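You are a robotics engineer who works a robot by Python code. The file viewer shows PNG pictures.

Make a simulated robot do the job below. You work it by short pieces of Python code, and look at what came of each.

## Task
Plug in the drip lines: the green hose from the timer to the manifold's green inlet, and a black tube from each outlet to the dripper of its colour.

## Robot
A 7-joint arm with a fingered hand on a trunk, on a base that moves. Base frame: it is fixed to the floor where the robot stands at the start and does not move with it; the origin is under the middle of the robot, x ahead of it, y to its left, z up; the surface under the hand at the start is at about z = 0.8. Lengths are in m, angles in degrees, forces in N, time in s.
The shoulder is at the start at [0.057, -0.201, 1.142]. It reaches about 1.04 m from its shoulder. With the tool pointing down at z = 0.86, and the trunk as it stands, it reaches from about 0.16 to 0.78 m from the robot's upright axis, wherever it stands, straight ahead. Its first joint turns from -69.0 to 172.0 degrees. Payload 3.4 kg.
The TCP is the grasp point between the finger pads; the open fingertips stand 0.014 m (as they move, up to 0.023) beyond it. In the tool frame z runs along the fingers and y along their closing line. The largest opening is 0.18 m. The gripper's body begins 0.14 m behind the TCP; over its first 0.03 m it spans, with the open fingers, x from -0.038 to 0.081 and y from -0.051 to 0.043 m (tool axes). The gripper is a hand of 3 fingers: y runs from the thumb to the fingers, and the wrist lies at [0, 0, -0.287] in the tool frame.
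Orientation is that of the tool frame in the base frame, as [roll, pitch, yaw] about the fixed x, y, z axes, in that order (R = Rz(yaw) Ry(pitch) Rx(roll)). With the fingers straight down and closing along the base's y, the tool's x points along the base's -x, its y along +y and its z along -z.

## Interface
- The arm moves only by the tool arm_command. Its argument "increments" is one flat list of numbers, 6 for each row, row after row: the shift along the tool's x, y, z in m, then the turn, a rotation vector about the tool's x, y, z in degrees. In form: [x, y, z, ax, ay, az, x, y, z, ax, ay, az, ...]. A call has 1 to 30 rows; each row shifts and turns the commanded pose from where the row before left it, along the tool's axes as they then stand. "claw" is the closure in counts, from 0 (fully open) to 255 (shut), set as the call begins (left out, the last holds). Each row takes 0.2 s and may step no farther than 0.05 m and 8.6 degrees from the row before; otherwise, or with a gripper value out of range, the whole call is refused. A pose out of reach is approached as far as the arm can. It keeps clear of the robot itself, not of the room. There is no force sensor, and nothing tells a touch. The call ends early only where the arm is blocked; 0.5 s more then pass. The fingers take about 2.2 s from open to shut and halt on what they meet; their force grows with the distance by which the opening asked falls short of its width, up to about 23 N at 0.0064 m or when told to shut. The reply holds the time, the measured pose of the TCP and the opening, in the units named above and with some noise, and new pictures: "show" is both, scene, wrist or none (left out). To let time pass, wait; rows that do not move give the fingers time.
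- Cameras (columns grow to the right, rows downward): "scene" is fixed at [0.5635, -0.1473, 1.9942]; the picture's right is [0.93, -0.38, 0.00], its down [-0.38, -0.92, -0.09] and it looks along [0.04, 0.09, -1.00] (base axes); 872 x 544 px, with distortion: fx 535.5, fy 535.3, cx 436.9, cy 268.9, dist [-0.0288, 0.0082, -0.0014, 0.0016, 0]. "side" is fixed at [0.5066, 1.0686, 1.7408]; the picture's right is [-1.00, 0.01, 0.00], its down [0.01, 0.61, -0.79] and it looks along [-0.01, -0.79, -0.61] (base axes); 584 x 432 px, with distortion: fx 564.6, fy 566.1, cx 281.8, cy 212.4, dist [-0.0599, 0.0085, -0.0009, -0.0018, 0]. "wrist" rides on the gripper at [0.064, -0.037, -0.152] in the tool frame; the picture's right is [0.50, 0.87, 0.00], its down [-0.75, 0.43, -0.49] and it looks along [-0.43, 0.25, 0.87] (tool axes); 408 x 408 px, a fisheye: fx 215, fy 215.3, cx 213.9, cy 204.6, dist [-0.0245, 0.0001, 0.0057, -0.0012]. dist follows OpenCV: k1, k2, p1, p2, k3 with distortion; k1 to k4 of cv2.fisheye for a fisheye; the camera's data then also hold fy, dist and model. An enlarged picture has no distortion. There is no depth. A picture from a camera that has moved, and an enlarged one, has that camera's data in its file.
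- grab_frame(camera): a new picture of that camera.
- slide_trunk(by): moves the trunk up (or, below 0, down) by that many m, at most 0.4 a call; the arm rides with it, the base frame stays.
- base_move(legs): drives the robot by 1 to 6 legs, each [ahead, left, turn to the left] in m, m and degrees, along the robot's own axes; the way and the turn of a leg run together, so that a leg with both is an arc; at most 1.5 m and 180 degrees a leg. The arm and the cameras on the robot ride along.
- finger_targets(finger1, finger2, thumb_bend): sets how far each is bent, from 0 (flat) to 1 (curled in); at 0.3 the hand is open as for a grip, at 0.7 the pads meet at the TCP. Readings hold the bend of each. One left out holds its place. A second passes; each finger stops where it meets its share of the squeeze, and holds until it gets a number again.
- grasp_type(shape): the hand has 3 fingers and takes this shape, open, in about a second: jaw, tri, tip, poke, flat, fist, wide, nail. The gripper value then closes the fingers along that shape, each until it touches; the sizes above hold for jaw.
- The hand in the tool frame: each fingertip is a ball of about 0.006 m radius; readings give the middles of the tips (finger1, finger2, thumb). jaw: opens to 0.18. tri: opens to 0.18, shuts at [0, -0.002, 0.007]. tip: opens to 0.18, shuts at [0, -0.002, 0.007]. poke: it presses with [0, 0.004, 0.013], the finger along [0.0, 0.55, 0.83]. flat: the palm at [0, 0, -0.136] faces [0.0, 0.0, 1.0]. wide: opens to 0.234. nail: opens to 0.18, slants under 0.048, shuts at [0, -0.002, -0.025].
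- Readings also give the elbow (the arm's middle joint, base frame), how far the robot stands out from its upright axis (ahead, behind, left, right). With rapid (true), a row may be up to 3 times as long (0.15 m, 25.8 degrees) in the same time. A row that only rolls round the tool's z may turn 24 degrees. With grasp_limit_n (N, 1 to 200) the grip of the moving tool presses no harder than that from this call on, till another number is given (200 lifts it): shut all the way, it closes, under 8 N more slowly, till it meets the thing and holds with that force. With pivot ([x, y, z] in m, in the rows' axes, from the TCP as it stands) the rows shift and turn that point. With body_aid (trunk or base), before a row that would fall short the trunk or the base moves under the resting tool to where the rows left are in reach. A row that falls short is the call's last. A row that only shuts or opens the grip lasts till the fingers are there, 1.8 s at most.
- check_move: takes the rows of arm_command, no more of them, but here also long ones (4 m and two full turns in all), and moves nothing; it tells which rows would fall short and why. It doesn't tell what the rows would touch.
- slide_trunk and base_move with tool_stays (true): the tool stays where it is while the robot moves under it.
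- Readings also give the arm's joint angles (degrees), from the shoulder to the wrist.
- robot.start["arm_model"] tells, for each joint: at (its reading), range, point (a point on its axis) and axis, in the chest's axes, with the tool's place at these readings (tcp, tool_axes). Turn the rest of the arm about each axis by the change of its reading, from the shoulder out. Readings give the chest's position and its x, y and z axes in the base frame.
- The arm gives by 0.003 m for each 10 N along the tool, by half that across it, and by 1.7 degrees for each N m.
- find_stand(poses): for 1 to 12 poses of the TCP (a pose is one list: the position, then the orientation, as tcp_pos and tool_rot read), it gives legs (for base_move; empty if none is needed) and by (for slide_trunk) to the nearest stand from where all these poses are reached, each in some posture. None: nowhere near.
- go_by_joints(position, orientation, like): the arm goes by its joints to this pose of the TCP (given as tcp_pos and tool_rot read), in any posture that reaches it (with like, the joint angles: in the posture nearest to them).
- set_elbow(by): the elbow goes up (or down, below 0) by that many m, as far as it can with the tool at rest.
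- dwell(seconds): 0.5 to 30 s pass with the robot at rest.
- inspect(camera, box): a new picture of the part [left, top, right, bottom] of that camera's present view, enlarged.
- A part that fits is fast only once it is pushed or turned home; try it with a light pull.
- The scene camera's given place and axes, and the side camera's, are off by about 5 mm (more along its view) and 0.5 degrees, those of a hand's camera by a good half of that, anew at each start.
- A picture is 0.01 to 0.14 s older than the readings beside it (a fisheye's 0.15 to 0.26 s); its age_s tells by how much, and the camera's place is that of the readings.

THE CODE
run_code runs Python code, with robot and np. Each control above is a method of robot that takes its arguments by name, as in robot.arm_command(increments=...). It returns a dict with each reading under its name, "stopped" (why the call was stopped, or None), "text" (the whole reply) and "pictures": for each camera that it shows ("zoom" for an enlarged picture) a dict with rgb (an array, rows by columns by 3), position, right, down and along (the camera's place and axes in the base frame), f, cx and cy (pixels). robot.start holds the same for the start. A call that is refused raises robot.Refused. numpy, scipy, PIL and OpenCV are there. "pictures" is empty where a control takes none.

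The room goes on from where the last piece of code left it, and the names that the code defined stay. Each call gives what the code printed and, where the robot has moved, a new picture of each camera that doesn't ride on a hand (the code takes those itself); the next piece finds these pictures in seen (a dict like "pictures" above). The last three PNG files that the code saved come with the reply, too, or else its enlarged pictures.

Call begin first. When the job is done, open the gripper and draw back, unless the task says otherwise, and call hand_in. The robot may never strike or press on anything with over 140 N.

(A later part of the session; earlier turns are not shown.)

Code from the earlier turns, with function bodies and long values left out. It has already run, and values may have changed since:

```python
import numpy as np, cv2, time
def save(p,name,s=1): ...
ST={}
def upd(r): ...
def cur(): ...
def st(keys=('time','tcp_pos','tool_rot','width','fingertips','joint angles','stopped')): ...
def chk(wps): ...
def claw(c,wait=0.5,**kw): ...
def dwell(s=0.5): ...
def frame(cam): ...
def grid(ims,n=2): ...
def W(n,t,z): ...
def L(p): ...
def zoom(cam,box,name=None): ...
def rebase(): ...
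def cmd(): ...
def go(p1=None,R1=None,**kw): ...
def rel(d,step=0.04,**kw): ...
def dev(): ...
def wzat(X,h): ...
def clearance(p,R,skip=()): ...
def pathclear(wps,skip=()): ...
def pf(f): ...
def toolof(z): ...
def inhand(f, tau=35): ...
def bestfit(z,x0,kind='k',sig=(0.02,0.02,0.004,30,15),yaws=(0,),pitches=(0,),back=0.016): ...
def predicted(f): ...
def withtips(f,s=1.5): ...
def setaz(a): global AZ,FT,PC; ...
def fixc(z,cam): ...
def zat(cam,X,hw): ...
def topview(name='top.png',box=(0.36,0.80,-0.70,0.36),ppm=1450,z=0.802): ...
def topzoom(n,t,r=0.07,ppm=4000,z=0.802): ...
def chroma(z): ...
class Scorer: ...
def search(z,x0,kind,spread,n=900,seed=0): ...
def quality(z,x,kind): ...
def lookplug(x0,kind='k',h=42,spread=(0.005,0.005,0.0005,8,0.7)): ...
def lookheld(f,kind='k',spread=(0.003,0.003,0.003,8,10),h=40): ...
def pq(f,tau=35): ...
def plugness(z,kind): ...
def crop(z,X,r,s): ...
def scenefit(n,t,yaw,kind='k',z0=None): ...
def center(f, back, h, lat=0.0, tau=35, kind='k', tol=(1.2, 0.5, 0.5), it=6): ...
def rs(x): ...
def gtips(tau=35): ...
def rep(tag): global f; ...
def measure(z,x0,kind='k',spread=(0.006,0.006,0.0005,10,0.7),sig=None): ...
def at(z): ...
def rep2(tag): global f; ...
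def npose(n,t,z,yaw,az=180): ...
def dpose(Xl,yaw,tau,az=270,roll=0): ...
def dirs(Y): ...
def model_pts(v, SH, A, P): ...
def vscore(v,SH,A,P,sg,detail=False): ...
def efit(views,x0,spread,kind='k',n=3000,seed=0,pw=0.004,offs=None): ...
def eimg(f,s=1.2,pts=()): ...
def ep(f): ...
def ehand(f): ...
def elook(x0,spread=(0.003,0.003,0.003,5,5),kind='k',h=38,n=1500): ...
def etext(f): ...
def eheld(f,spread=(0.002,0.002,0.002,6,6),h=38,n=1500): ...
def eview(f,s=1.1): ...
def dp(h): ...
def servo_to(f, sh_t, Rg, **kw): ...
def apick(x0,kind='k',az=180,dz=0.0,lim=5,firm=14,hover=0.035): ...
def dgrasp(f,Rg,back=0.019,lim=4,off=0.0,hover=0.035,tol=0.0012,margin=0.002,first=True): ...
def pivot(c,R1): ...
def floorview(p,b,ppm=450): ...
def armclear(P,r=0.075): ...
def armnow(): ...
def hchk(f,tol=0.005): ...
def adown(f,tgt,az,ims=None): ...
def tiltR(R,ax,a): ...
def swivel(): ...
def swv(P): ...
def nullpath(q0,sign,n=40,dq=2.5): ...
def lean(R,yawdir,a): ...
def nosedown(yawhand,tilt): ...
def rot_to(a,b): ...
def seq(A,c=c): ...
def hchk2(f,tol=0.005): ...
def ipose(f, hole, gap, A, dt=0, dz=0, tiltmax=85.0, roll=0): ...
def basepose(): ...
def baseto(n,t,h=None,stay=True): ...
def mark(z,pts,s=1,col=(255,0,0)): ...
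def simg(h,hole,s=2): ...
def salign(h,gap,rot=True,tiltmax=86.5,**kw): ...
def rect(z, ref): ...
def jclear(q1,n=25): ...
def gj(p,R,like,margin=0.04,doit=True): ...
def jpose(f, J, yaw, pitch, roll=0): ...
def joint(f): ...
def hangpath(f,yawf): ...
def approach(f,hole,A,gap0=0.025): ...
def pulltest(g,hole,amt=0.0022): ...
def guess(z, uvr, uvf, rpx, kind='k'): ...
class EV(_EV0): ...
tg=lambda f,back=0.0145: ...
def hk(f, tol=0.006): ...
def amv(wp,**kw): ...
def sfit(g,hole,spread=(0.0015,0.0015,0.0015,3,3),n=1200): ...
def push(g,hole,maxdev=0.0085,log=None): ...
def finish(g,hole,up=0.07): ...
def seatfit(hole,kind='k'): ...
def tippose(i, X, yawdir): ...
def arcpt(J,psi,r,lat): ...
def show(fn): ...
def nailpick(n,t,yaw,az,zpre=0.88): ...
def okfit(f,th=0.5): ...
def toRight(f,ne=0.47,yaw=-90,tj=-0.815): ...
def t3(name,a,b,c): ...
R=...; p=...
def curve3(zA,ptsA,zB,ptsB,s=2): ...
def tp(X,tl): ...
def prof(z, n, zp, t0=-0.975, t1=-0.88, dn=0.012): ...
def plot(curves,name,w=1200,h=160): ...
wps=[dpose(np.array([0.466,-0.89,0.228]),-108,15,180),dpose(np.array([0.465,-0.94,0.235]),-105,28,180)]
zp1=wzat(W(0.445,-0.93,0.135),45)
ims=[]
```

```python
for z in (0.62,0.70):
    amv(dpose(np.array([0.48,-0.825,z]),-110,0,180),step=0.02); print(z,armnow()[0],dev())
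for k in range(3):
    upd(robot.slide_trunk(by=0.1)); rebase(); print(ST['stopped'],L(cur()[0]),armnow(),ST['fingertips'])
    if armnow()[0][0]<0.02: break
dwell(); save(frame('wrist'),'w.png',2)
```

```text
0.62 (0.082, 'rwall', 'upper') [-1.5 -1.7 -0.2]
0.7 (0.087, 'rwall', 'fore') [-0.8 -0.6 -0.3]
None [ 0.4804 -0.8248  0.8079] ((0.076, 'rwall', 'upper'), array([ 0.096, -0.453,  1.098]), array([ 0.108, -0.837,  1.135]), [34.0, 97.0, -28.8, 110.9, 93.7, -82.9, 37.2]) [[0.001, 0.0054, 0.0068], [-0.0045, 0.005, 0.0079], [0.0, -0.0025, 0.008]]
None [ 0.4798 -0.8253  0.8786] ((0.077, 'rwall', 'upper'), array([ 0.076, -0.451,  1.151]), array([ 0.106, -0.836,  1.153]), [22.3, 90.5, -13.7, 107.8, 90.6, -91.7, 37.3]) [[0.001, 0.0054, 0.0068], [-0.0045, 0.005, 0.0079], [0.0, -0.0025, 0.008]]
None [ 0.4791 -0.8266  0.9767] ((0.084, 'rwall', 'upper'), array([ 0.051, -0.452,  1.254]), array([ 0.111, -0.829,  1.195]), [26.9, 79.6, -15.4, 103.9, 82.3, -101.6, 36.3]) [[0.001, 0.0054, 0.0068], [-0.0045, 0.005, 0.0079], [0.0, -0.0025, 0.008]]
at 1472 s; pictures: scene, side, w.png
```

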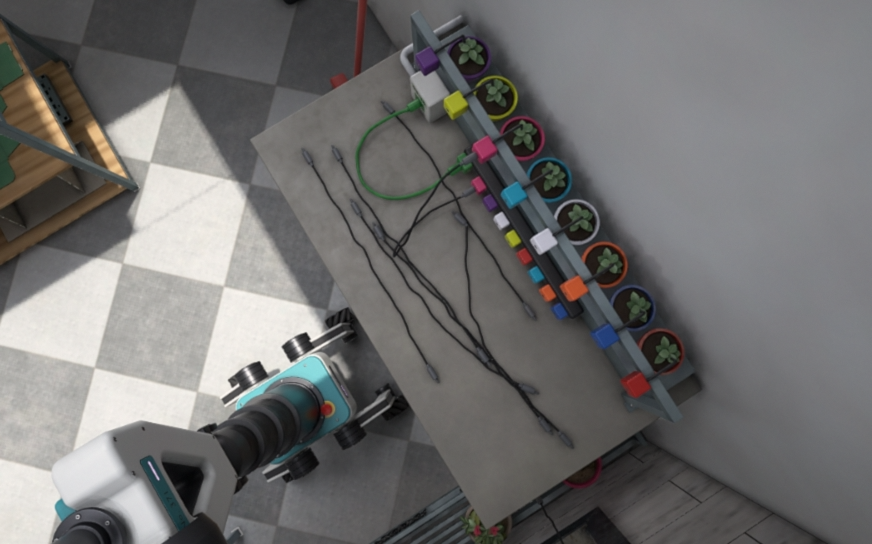

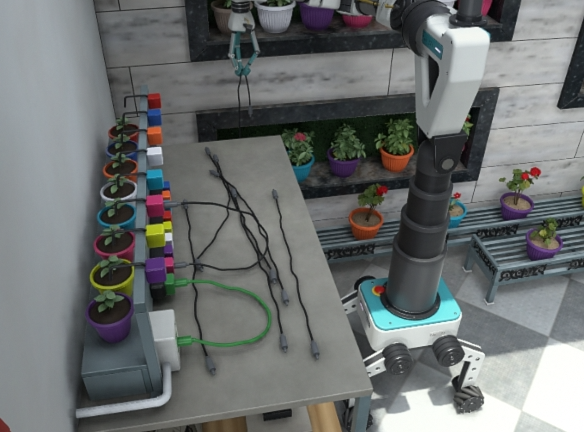

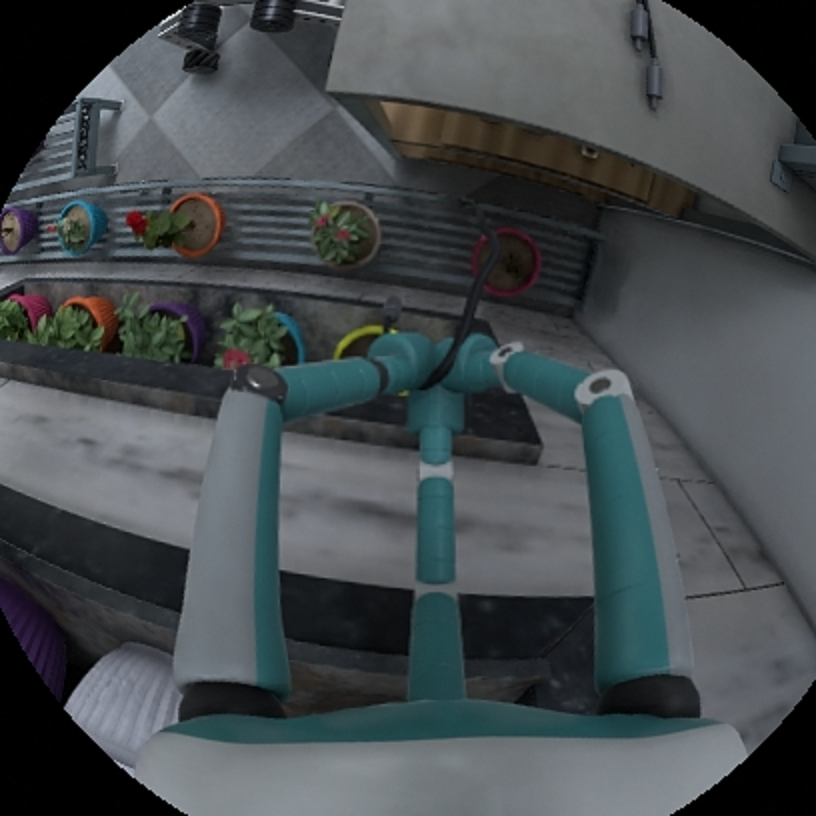

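```python
upd(robot.slide_trunk(by=0.16)); rebase(); print(ST['stopped'],L(cur()[0]),armnow())
amv(dpose(np.array([0.48,-0.80,1.26]),-110,0,180),step=0.02); print(armnow())
amv(dpose(np.array([0.49,-0.50,1.27]),-110,0,180),step=0.02); dwell(1.0); print(armnow())
save(zoom('side',(130,0,410,207)),'s.png',1.6)
save(frame('wrist'),'w.png',2)
```

```text
None [ 0.4793 -0.8255  1.1376] ((0.089, 'rwall', 'fore'), array([ 0.043, -0.453,  1.415]), array([ 0.116, -0.824,  1.339]), [28.0, 76.2, -15.9, 102.3, 79.8, -104.5, 35.7])
((0.088, 'rwall', 'fore'), array([ 0.043, -0.453,  1.418]), array([ 0.144, -0.825,  1.398]), [66.3, 78.0, -41.3, 102.2, 90.2, -116.0, 41.7])
((0.145, 'rwall', 'fore'), array([ 0.043, -0.451,  1.427]), array([ 0.262, -0.768,  1.451]), [93.6, 59.5, -70.7, 123.8, 104.3, -107.5, 86.4])
at 1487 s; pictures: scene, side, s.png, w.png
```

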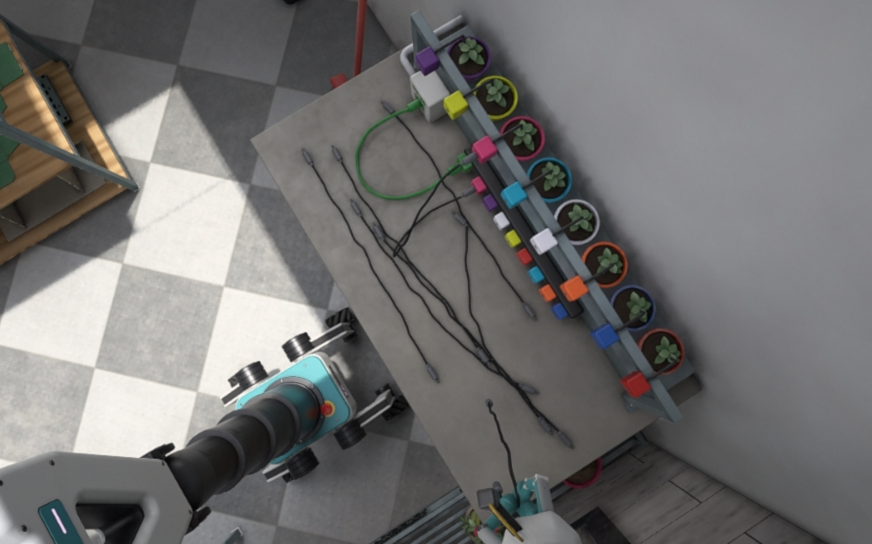

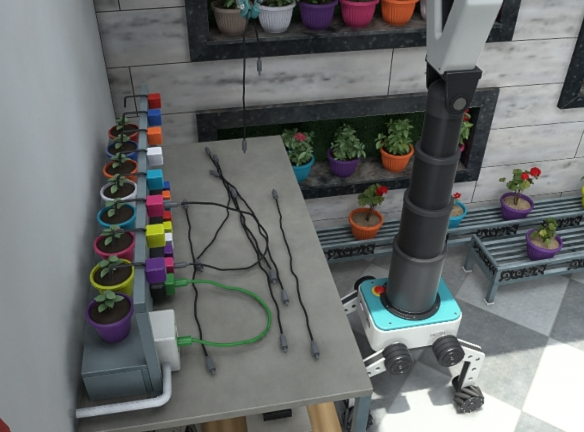

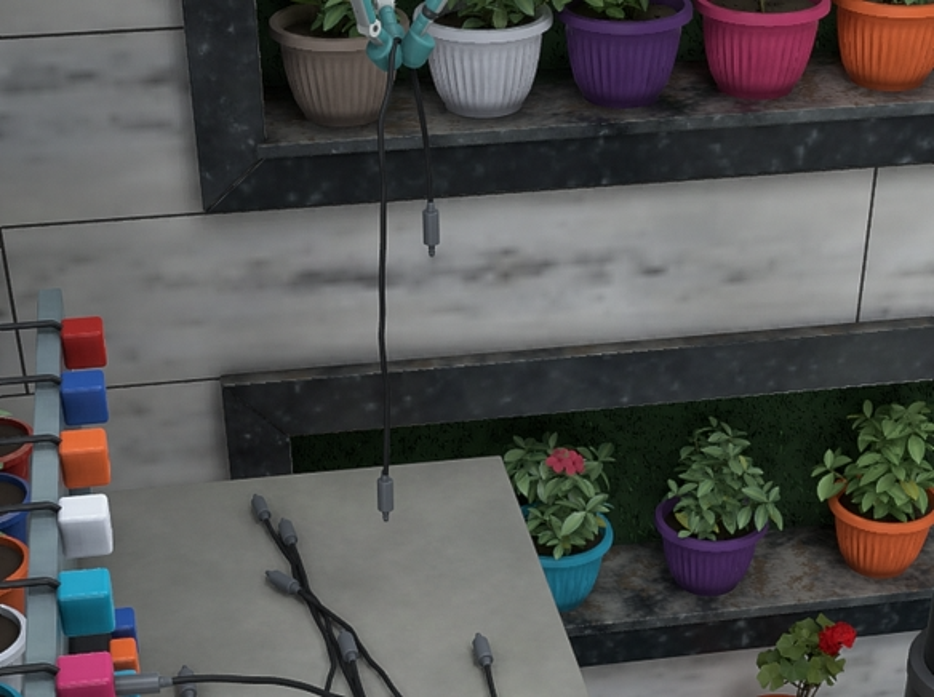

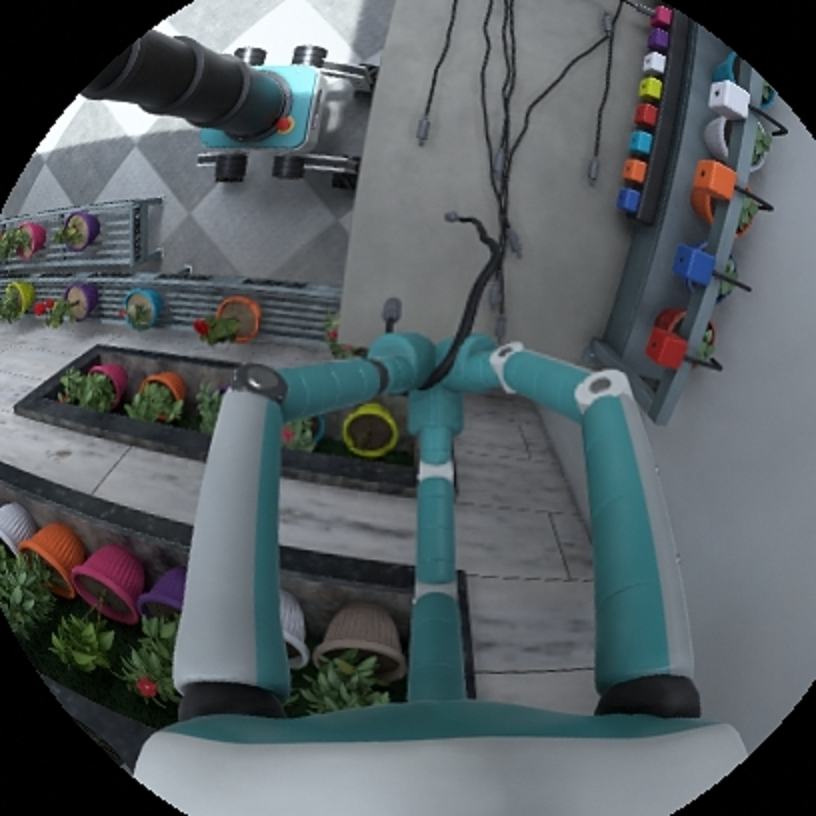

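```python
amv(dpose(np.array([0.475,-0.19,1.25]),-95,0,180),step=0.02); dwell(1.0); print(armnow())
for X in ((0.475,-0.19,1.19),(0.475,-0.24,1.16),(0.475,-0.33,1.10),(0.48,-0.43,1.02),(0.49,-0.47,0.98)):
    amv(dpose(np.array(X),-92,0,180),step=0.015)
dwell(); print(armnow())
save(zoom('side',(130,60,410,267)),'s.png',1.6)
save(frame('wrist'),'w.png',2)
```

```text
((0.353, 'wall', 'fore'), array([ 0.045, -0.448,  1.422]), array([ 0.414, -0.546,  1.477]), [97.6, 19.2, -78.4, 114.0, 102.3, -99.8, 101.4])
((0.157, 'rwall', 'fore'), array([ 0.044, -0.45 ,  1.42 ]), array([ 0.267, -0.756,  1.343]), [71.6, 57.1, -92.9, 123.4, 71.0, -80.6, 70.2])
at 1507 s; pictures: scene, side, s.png, w.png
```

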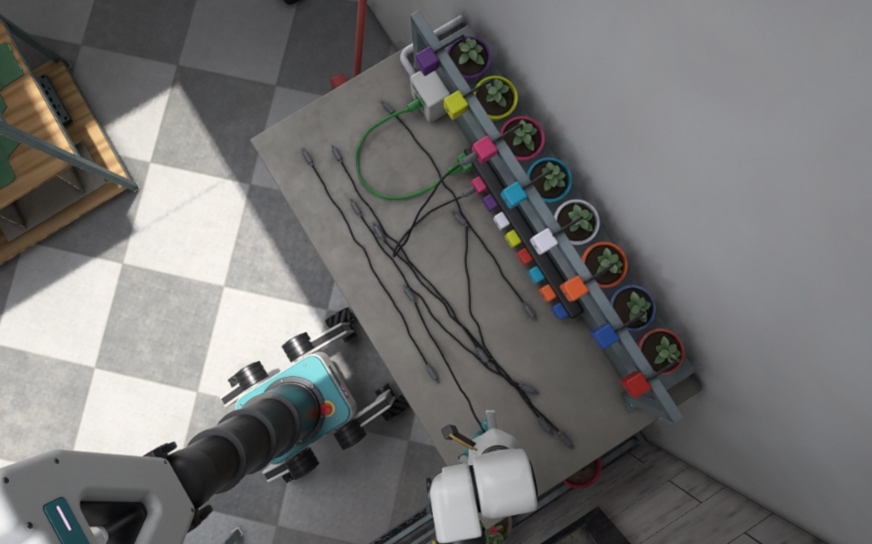

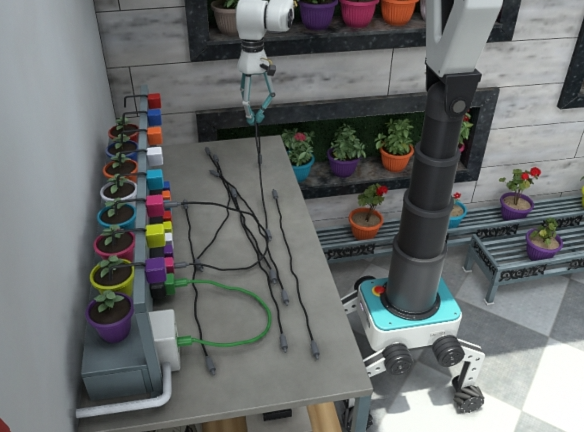

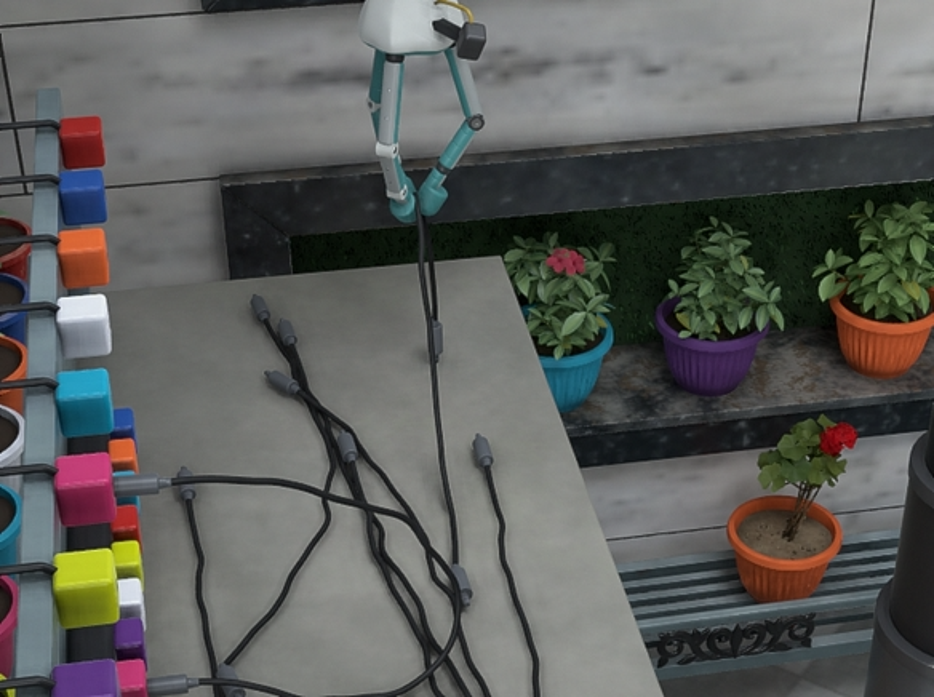

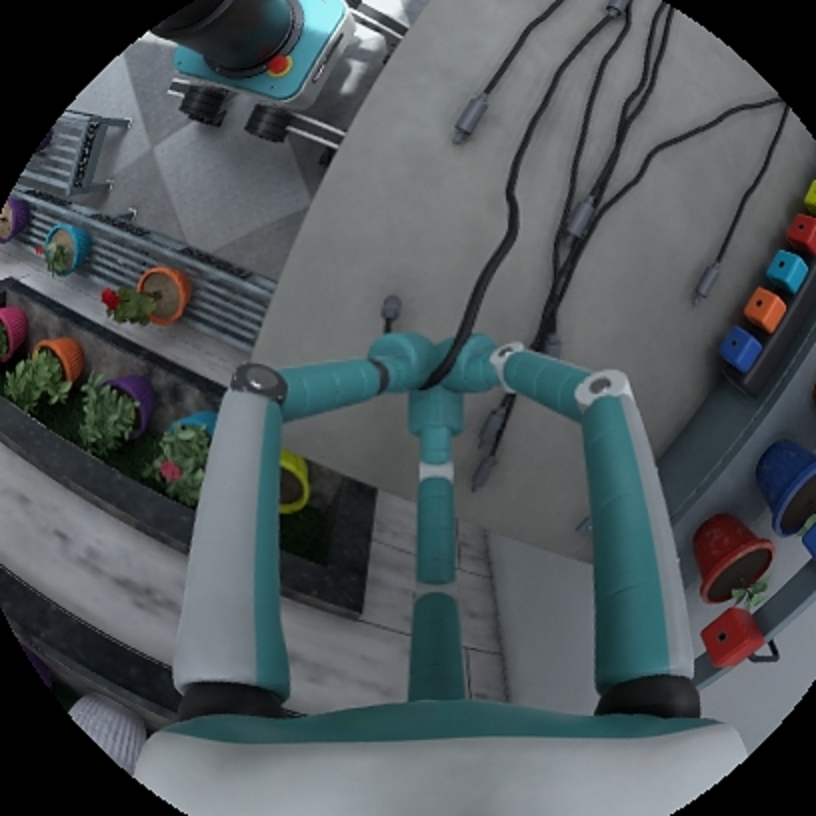

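```python
for X in ((0.492,-0.46,0.95),(0.494,-0.43,0.90),(0.495,-0.42,0.85),(0.495,-0.42,0.82)):
    amv(dpose(np.array(X),-92,0,180),step=0.012,margin=0.005)
dwell(); save(zoom('side',(130,60,410,267)),'s.png',1.6)
claw(180,wait=0.8)
rel((0,0,0.12),step=0.02)
amv(dpose(np.array([0.30,-0.62,1.05]),-90,0,180))
upd(robot.slide_trunk(by=-0.12)); rebase(); print(armnow())
topview()
```

```text
would fall short: row 1 (row 1: joint 4 at its end (1 is at the shoulder); short by 0.095 m and 1.0 degrees; another posture of the arm reaches the last pose; with body_aid the robot looks for a place from which the rows are in reach)
fingertips at the last pose, as now bent (base frame): [[0.414, -0.529, 1.05], [0.423, -0.586, 1.05], [0.37, -0.566, 1.05]]
Traceback (most recent call last):
  File "code232", line 6, in <module>
    amv(dpose(np.array([0.30,-0.62,1.05]),-90,0,180))
    ~~~^^^^^^^^^^^^^^^^^^^^^^^^^^^^^^^^^^^^^^^^^^^^^^
  File "code178", line 11, in amv
    r=mv(wp,**kw); a=armnow()
Short
at 1516 s; pictures: scene, side, s.png
```

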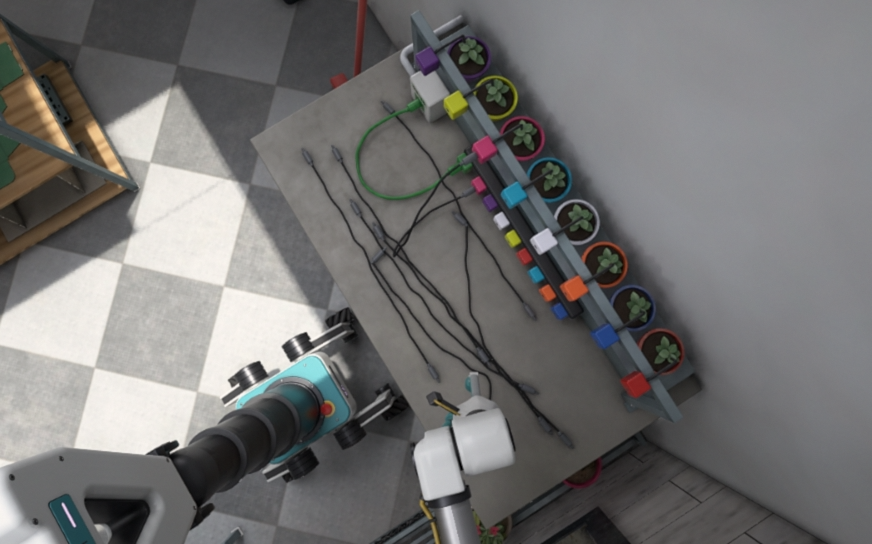

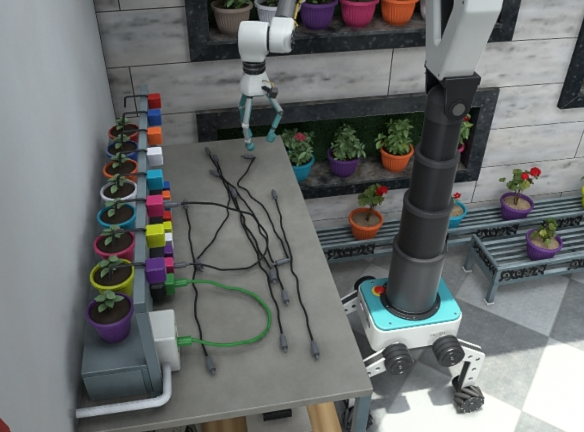

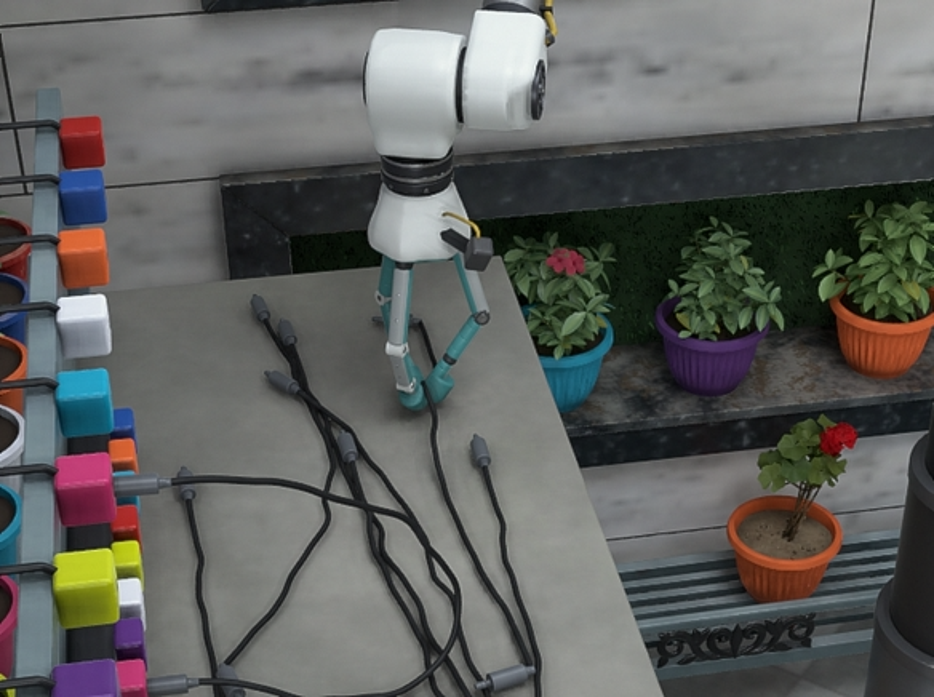

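```python
amv(dpose(np.array([0.42,-0.72,1.0]),-90,0,180))
upd(robot.slide_trunk(by=-0.12)); rebase(); print(armnow())
topview()
```

```text
((0.076, 'rwall', 'upper'), array([ 0.047, -0.452,  1.293]), array([ 0.082, -0.837,  1.274]), [44.3, 88.8, -62.1, 122.7, 78.7, -74.9, 34.7])
at 1521 s; pictures: scene, side, top.png
```

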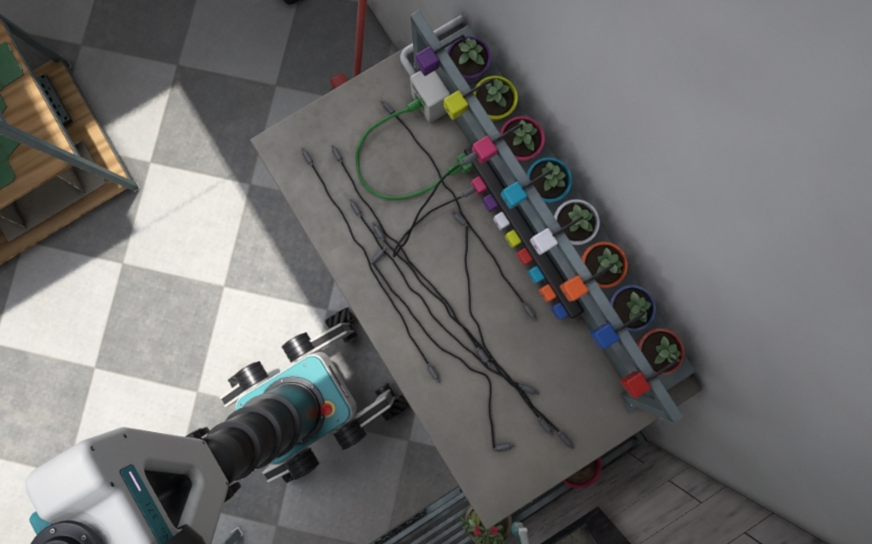

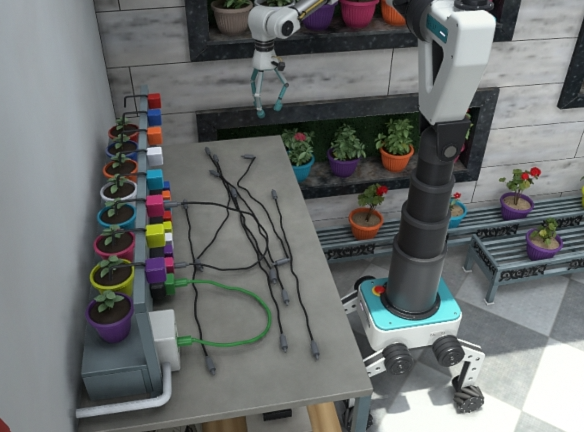

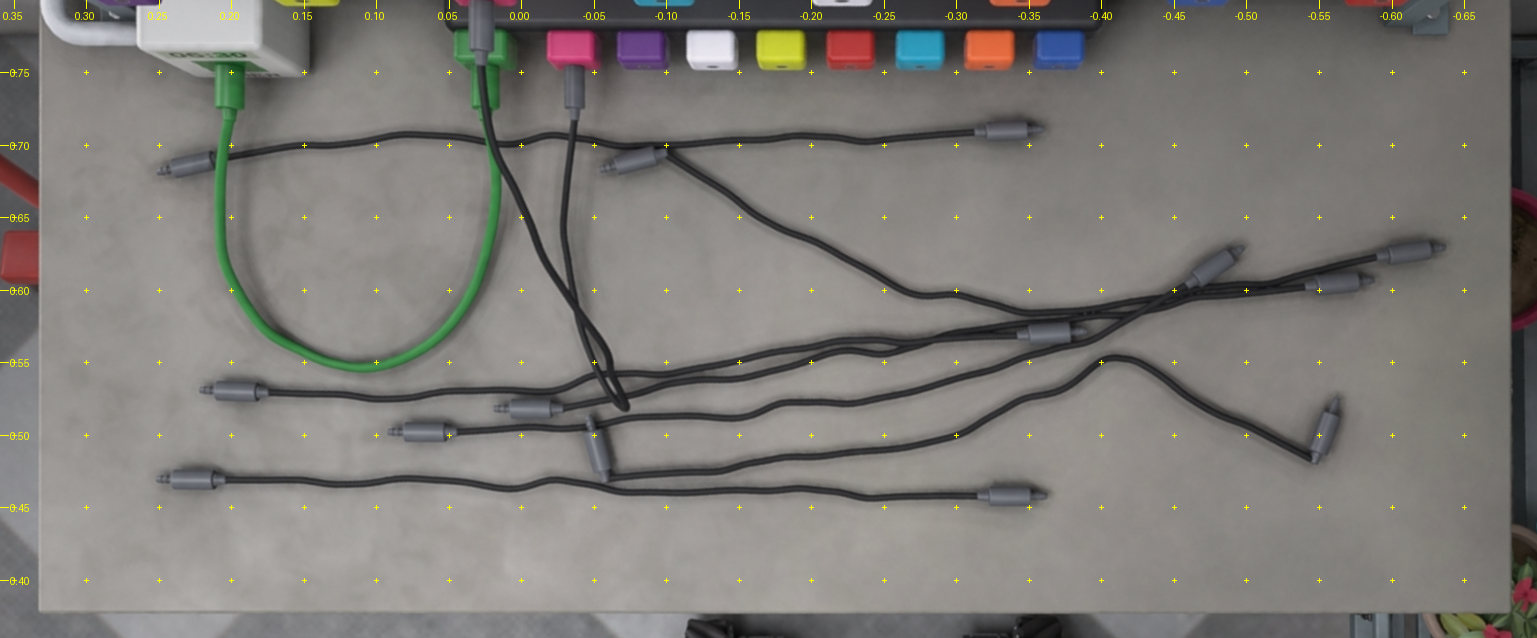

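```python
upd(robot.grasp_type(shape='nail')); claw(190,grasp_limit_n=200)
wps=[npose(0.47,-0.65,0.95,45,0),npose(0.50,-0.57,0.90,0,0),npose(0.505,-0.556,0.88,-22,0),npose(0.505,-0.556,0.803,-22,0)]
print(chk(wps))
amv(wps[0]); amv(wps[1]); print(armnow())
```

```text
every row is in reach
fingertips at the last pose, as now bent (base frame): [[0.614, -0.486, 0.804], [0.565, -0.475, 0.804], [0.599, -0.437, 0.804]]
((0.131, 'rwall', 'upper'), array([ 0.047, -0.451,  1.292]), array([ 0.195, -0.782,  1.159]), [44.0, 62.9, -54.9, 120.0, 68.9, -93.1, 140.2])
at 1529 s; pictures: scene, side
```

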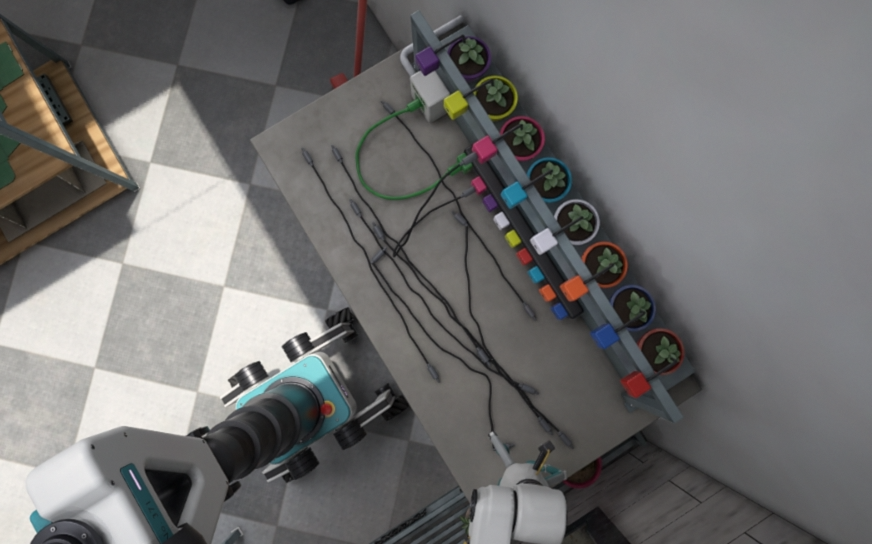

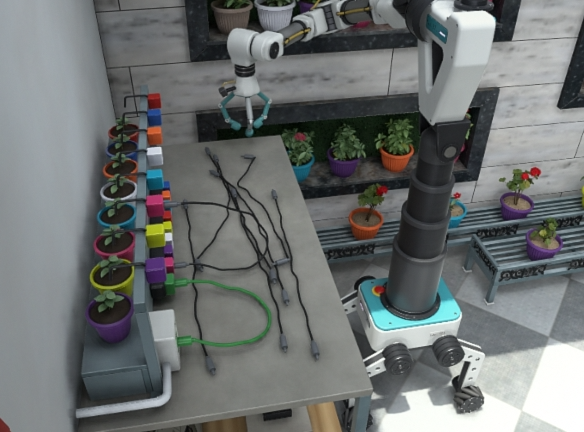

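```python
f=nailpick(0.505,-0.556,-22,0); print(st()); save(frame('wrist'),'w.png',2)
```

```text
tool: sh [11.9 -5.1  8. ] a [ 0.998 -0.042 -0.047] | x [  0.516   -0.5572   0.8043 -19.6121   2.7016] [(0.54, 0.99, 1.0)] [-0.4  0.2 -0.5]
 tool: sh [ 14.4  -2.8 -17.6] a [ 0.998 -0.003 -0.057] | x [  0.5157  -0.5566   0.8048 -19.8969   3.0401] [(0.49, 0.98, 1.0)] [-0.4  0.7 -0.8]
  down [ 0.8 -0.1 -2.7]
  shut [[0.0111, 0.0074, -0.0266], [-0.0117, 0.0082, -0.0259], [0.0002, -0.0145, -0.0253]] [ 0.8 -0.2 -2.7]
 tool: sh [ 19.5  -8.3 -22.1] a [ 0.97  -0.243 -0.03 ] | x [ 0.5229 -0.5539  0.8167 -5.9913  1.5094] [(0.52, 0.74, 0.57)] [ 0.3 -1.1 -0.3]
  held [[0.0076, 0.0069, -0.0268], [-0.0096, 0.007, -0.0261], [0.0004, -0.0128, -0.0256]]
{'time': 1539.4, 'tcp_pos': [0.5872, -0.4635, 0.7973], 'tool_rot': [179.7, 0.1, -10.3], 'width': 0.0148, 'fingertips': [[0.0076, 0.0069, -0.0268], [-0.0096, 0.007, -0.0261], [0.0004, -0.0128, -0.0256]], 'joint angles': [37.3, 57.8, -57.6, 114.3, 60.0, -87.1, 159.2], 'stopped': None}
None
at 1539 s; pictures: scene, side, pick.png, w.png
```

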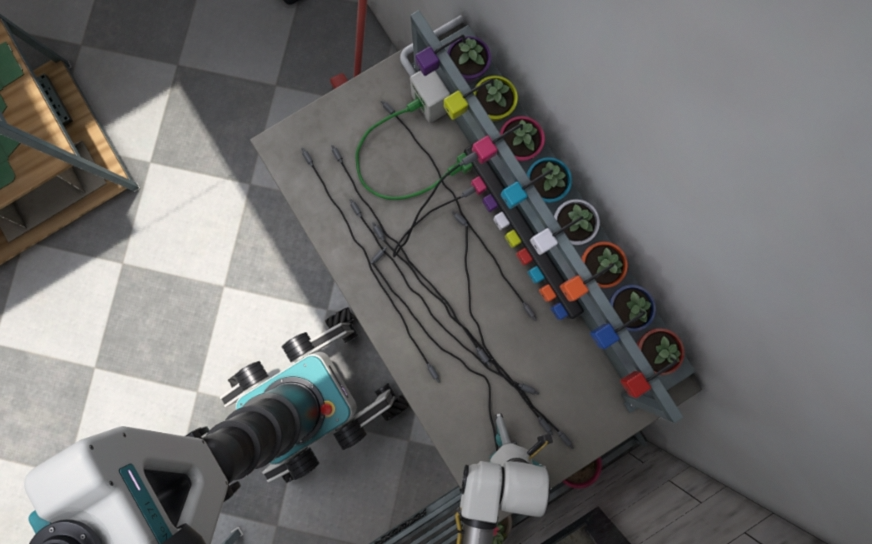

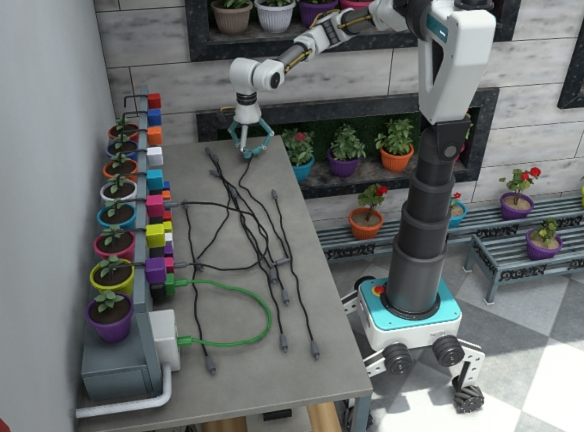

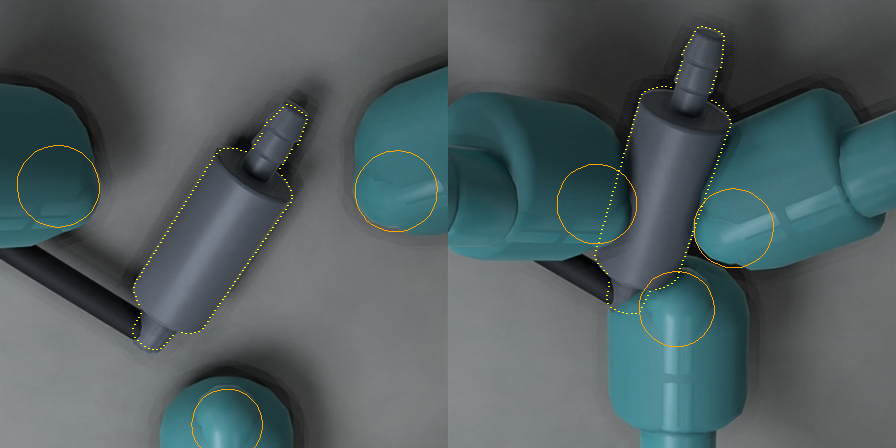

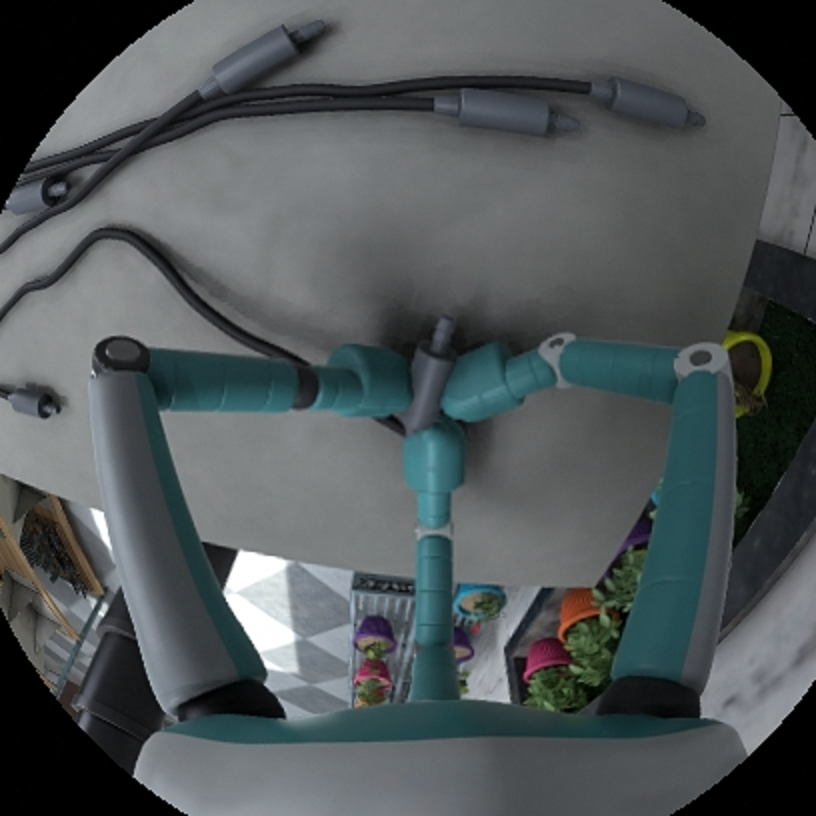

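```python
print(joint(f))
amv(jpose(f,np.array([0.485,-0.65,0.82]),-8,0),step=0.015); hchk(f,0.007)
amv(jpose(f,np.array([0.485,-0.745,0.815]),-8,0),step=0.015); dwell(); hchk(f,0.007)
for pitch in (-30,-45):
  for roll in (-20,0,20):
    wp=jpose(f,np.array([0.485,-0.739,0.78]),-8,pitch,roll)
    print(pitch,roll,clearance(*wp)[:2],(L(wp[0]-wp[1][:,2]*0.287)).round(3),chk([wp])[:60])
topview(box=(0.36,0.8,-0.85,0.0))
```

```text
[ 0.4868 -0.5501  0.8158]
 tool: sh [ 19.5  -8.5 -22.1] a [ 0.97  -0.232 -0.07 ] | x [ 0.5223 -0.6558  0.8179 -8.6272  2.1259] [(0.51, 0.75, 0.58)] [-0.4 -0.5 -0.1]
 tool: sh [ 19.8  -8.8 -22.3] a [ 0.967 -0.248 -0.05 ] | x [ 0.5226 -0.7496  0.8163 -7.6296  1.2973] [(0.5, 0.75, 0.55)] [-0.1  0.5  0.7]
-30 -20 (-0.009, 'table') [ 0.641 -0.672  0.985] every row is in reach
fingertips at the last pose, as now be
-30 0 (0.0091, 'table') [ 0.636 -0.764  0.998] every row is in reach
fingertips at the last pose, as now be
-30 20 (0.0182, 'table') [ 0.615 -0.852  0.983] every row is in reach
fingertips at the last pose, as now be
-45 -20 (-0.0113, 'table') [ 0.689 -0.679  0.941] would fall short: row 1 (row 1: the arm is stretched; short 
-45 0 (0.006, 'table') [ 0.687 -0.771  0.951] would fall short: row 1 (row 1: the arm is stretched; short 
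-45 20 (0.018, 'table') [ 0.662 -0.859  0.939] would fall short: row 1 (row 1: the arm is stretched; short
at 1544 s; pictures: scene, side, top.png
```

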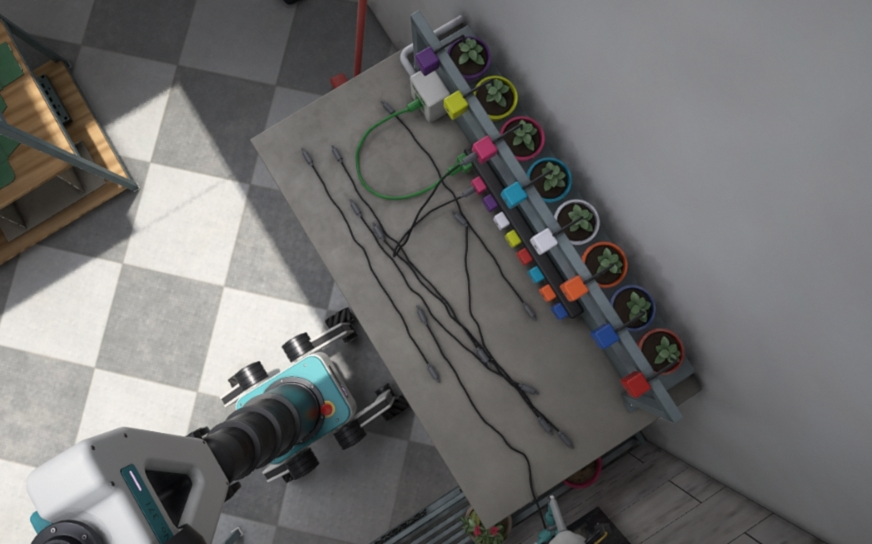

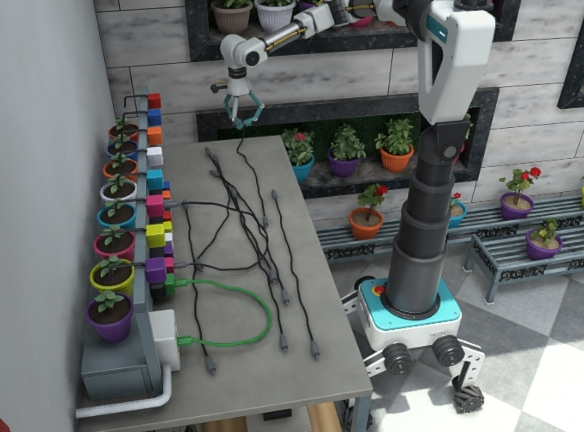

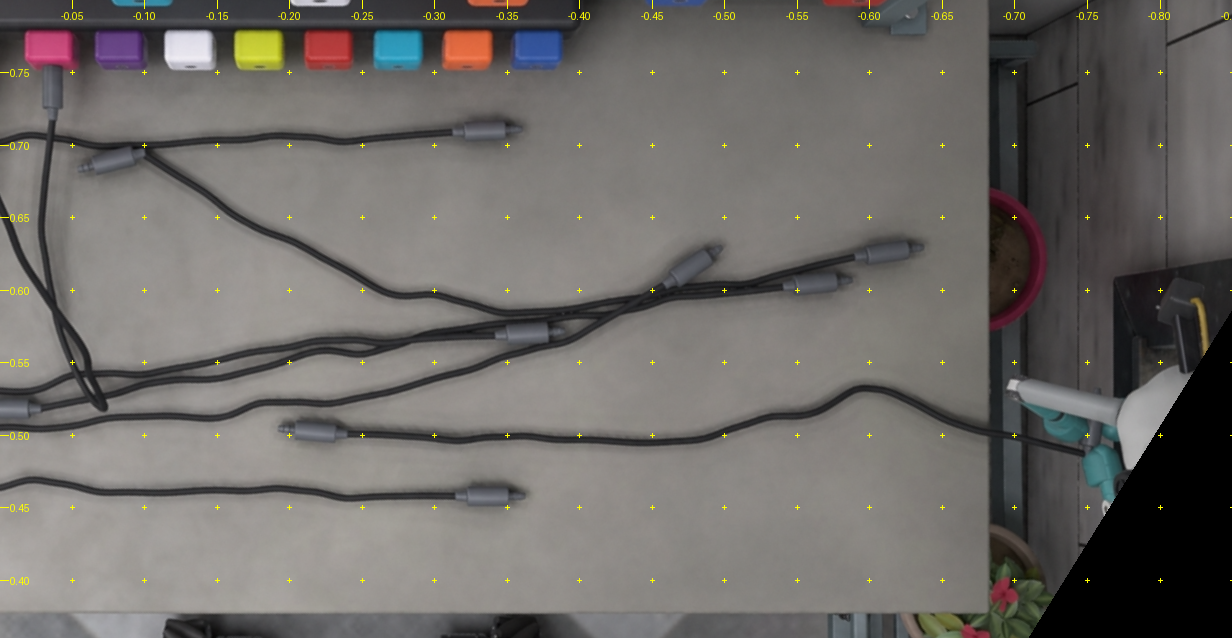

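```python
amv(jpose(f,np.array([0.485,-0.739,0.782]),-8,-30,15),step=0.01,astep=5,margin=0.005); dwell(); print(armnow())
claw(200,wait=1.0)
save(frame('wrist'),'a.png',2)
p,R=cmd(); go(p-R[:,2]*0.045,R,step=0.01); dwell(1.0)
save(frame('wrist'),'w.png',2)
topview(box=(0.36,0.8,-0.85,0.0))
```

```text
((0.082, 'rwall', 'fore'), array([ 0.048, -0.451,  1.292]), array([ 0.314, -0.676,  1.126]), [56.0, 39.8, -58.0, 33.3, 82.2, -104.3, 104.9])
OFF by [0.0259 0.2066]
time: 1551.3
tcp_pos: [0.6174, -0.6483, 0.7706]
tool_rot: [-174.0, 34.2, -14.4]
width: 0.0391
shape: nail
bend: [0.66, 0.66, 0.48]
fingertips: [[0.0218, 0.0128, -0.0258], [-0.0225, 0.0121, -0.0245], [-0.0002, -0.0258, -0.0255]]
joint angles: [61.8, 36.5, -67.5, 23.2, 87.5, -103.4, 99.7]
elbow: [0.4441, -0.5824, 1.1449]
out of reach, approached as far as the arm can: row 3 (row 3: the arm is stretched; short by 0.01 m and 0.0 degrees)
joints allow a turn about the tool's z of: [70.0, -270.0]
trunk travel left (down, up): [-0.401, 0.142]
robot x, y, heading: [0.0669, -0.2364, 9.6]
stands out: [0.681, 0.279, 0.256, 0.645]
chest position: [0.0752, -0.241, 1.2948]
chest axes: [[0.9858, 0.1668, -0.0177], [-0.1667, 0.986, 0.0053], [0.0184, -0.0023, 0.9998]]
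Traceback (most recent call last):
  File "code237", line 4, in <module>
    p,R=cmd(); go(p-R[:,2]*0.045,R,step=0.01); dwell(1.0)
               ~~^^^^^^^^^^^^^^^^^^^^^^^^^^^^
Short
at 1551 s; pictures: scene, side, a.png
```

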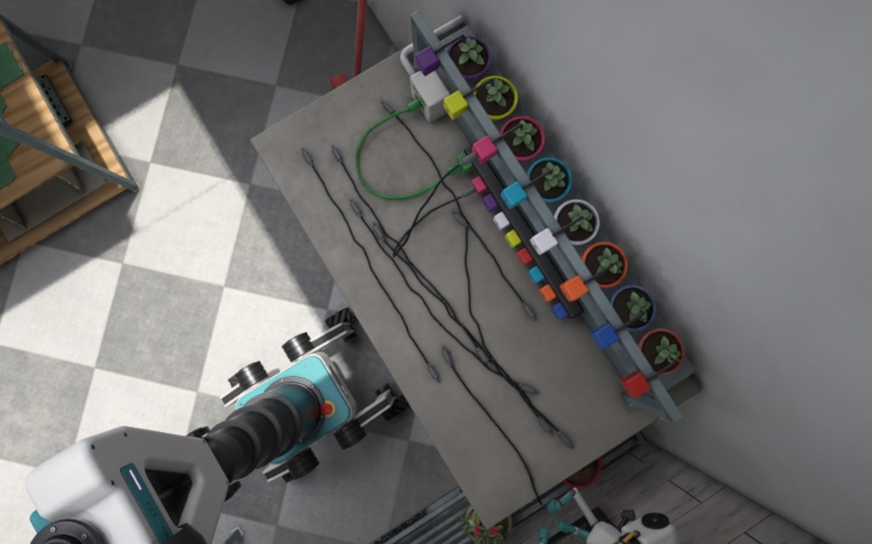

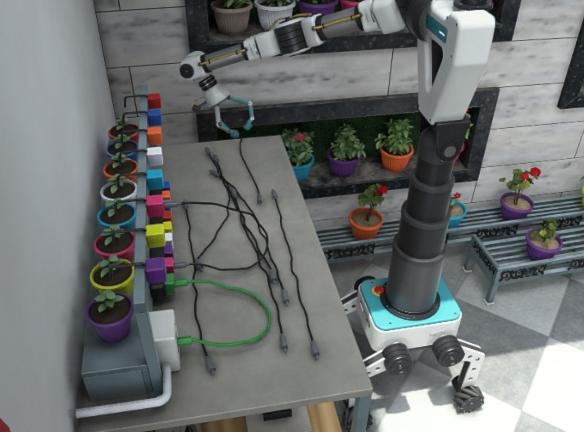

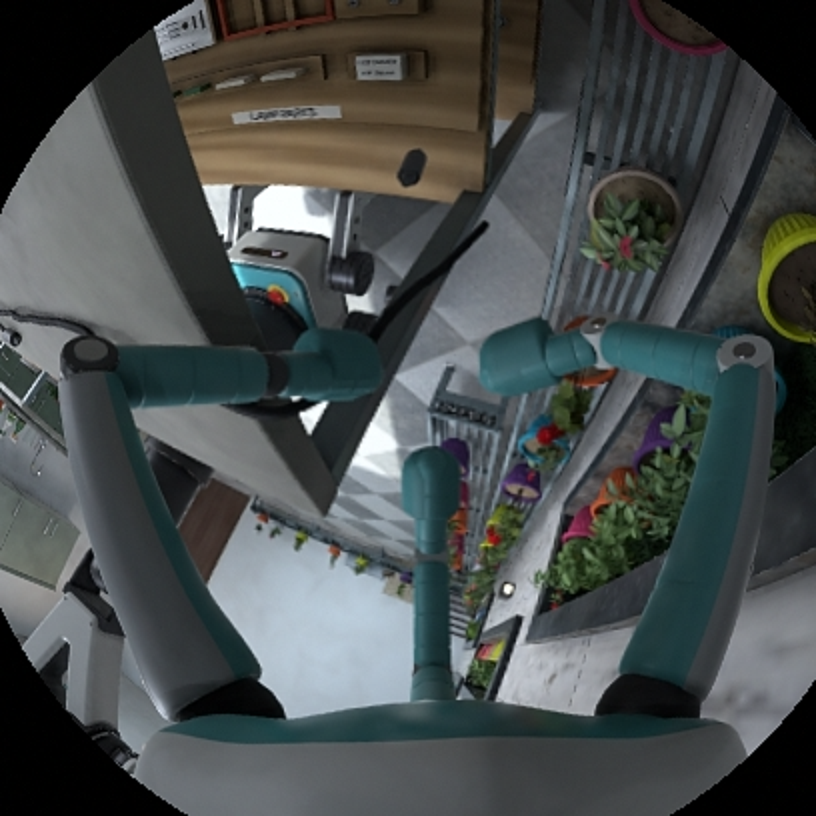

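```python
rebase()
w=frame('wrist'); save(w,'w.png',2)
topview(box=(0.36,0.8,-0.85,0.0))
```

```text
at 1555 s; pictures: w.png, top.png
```

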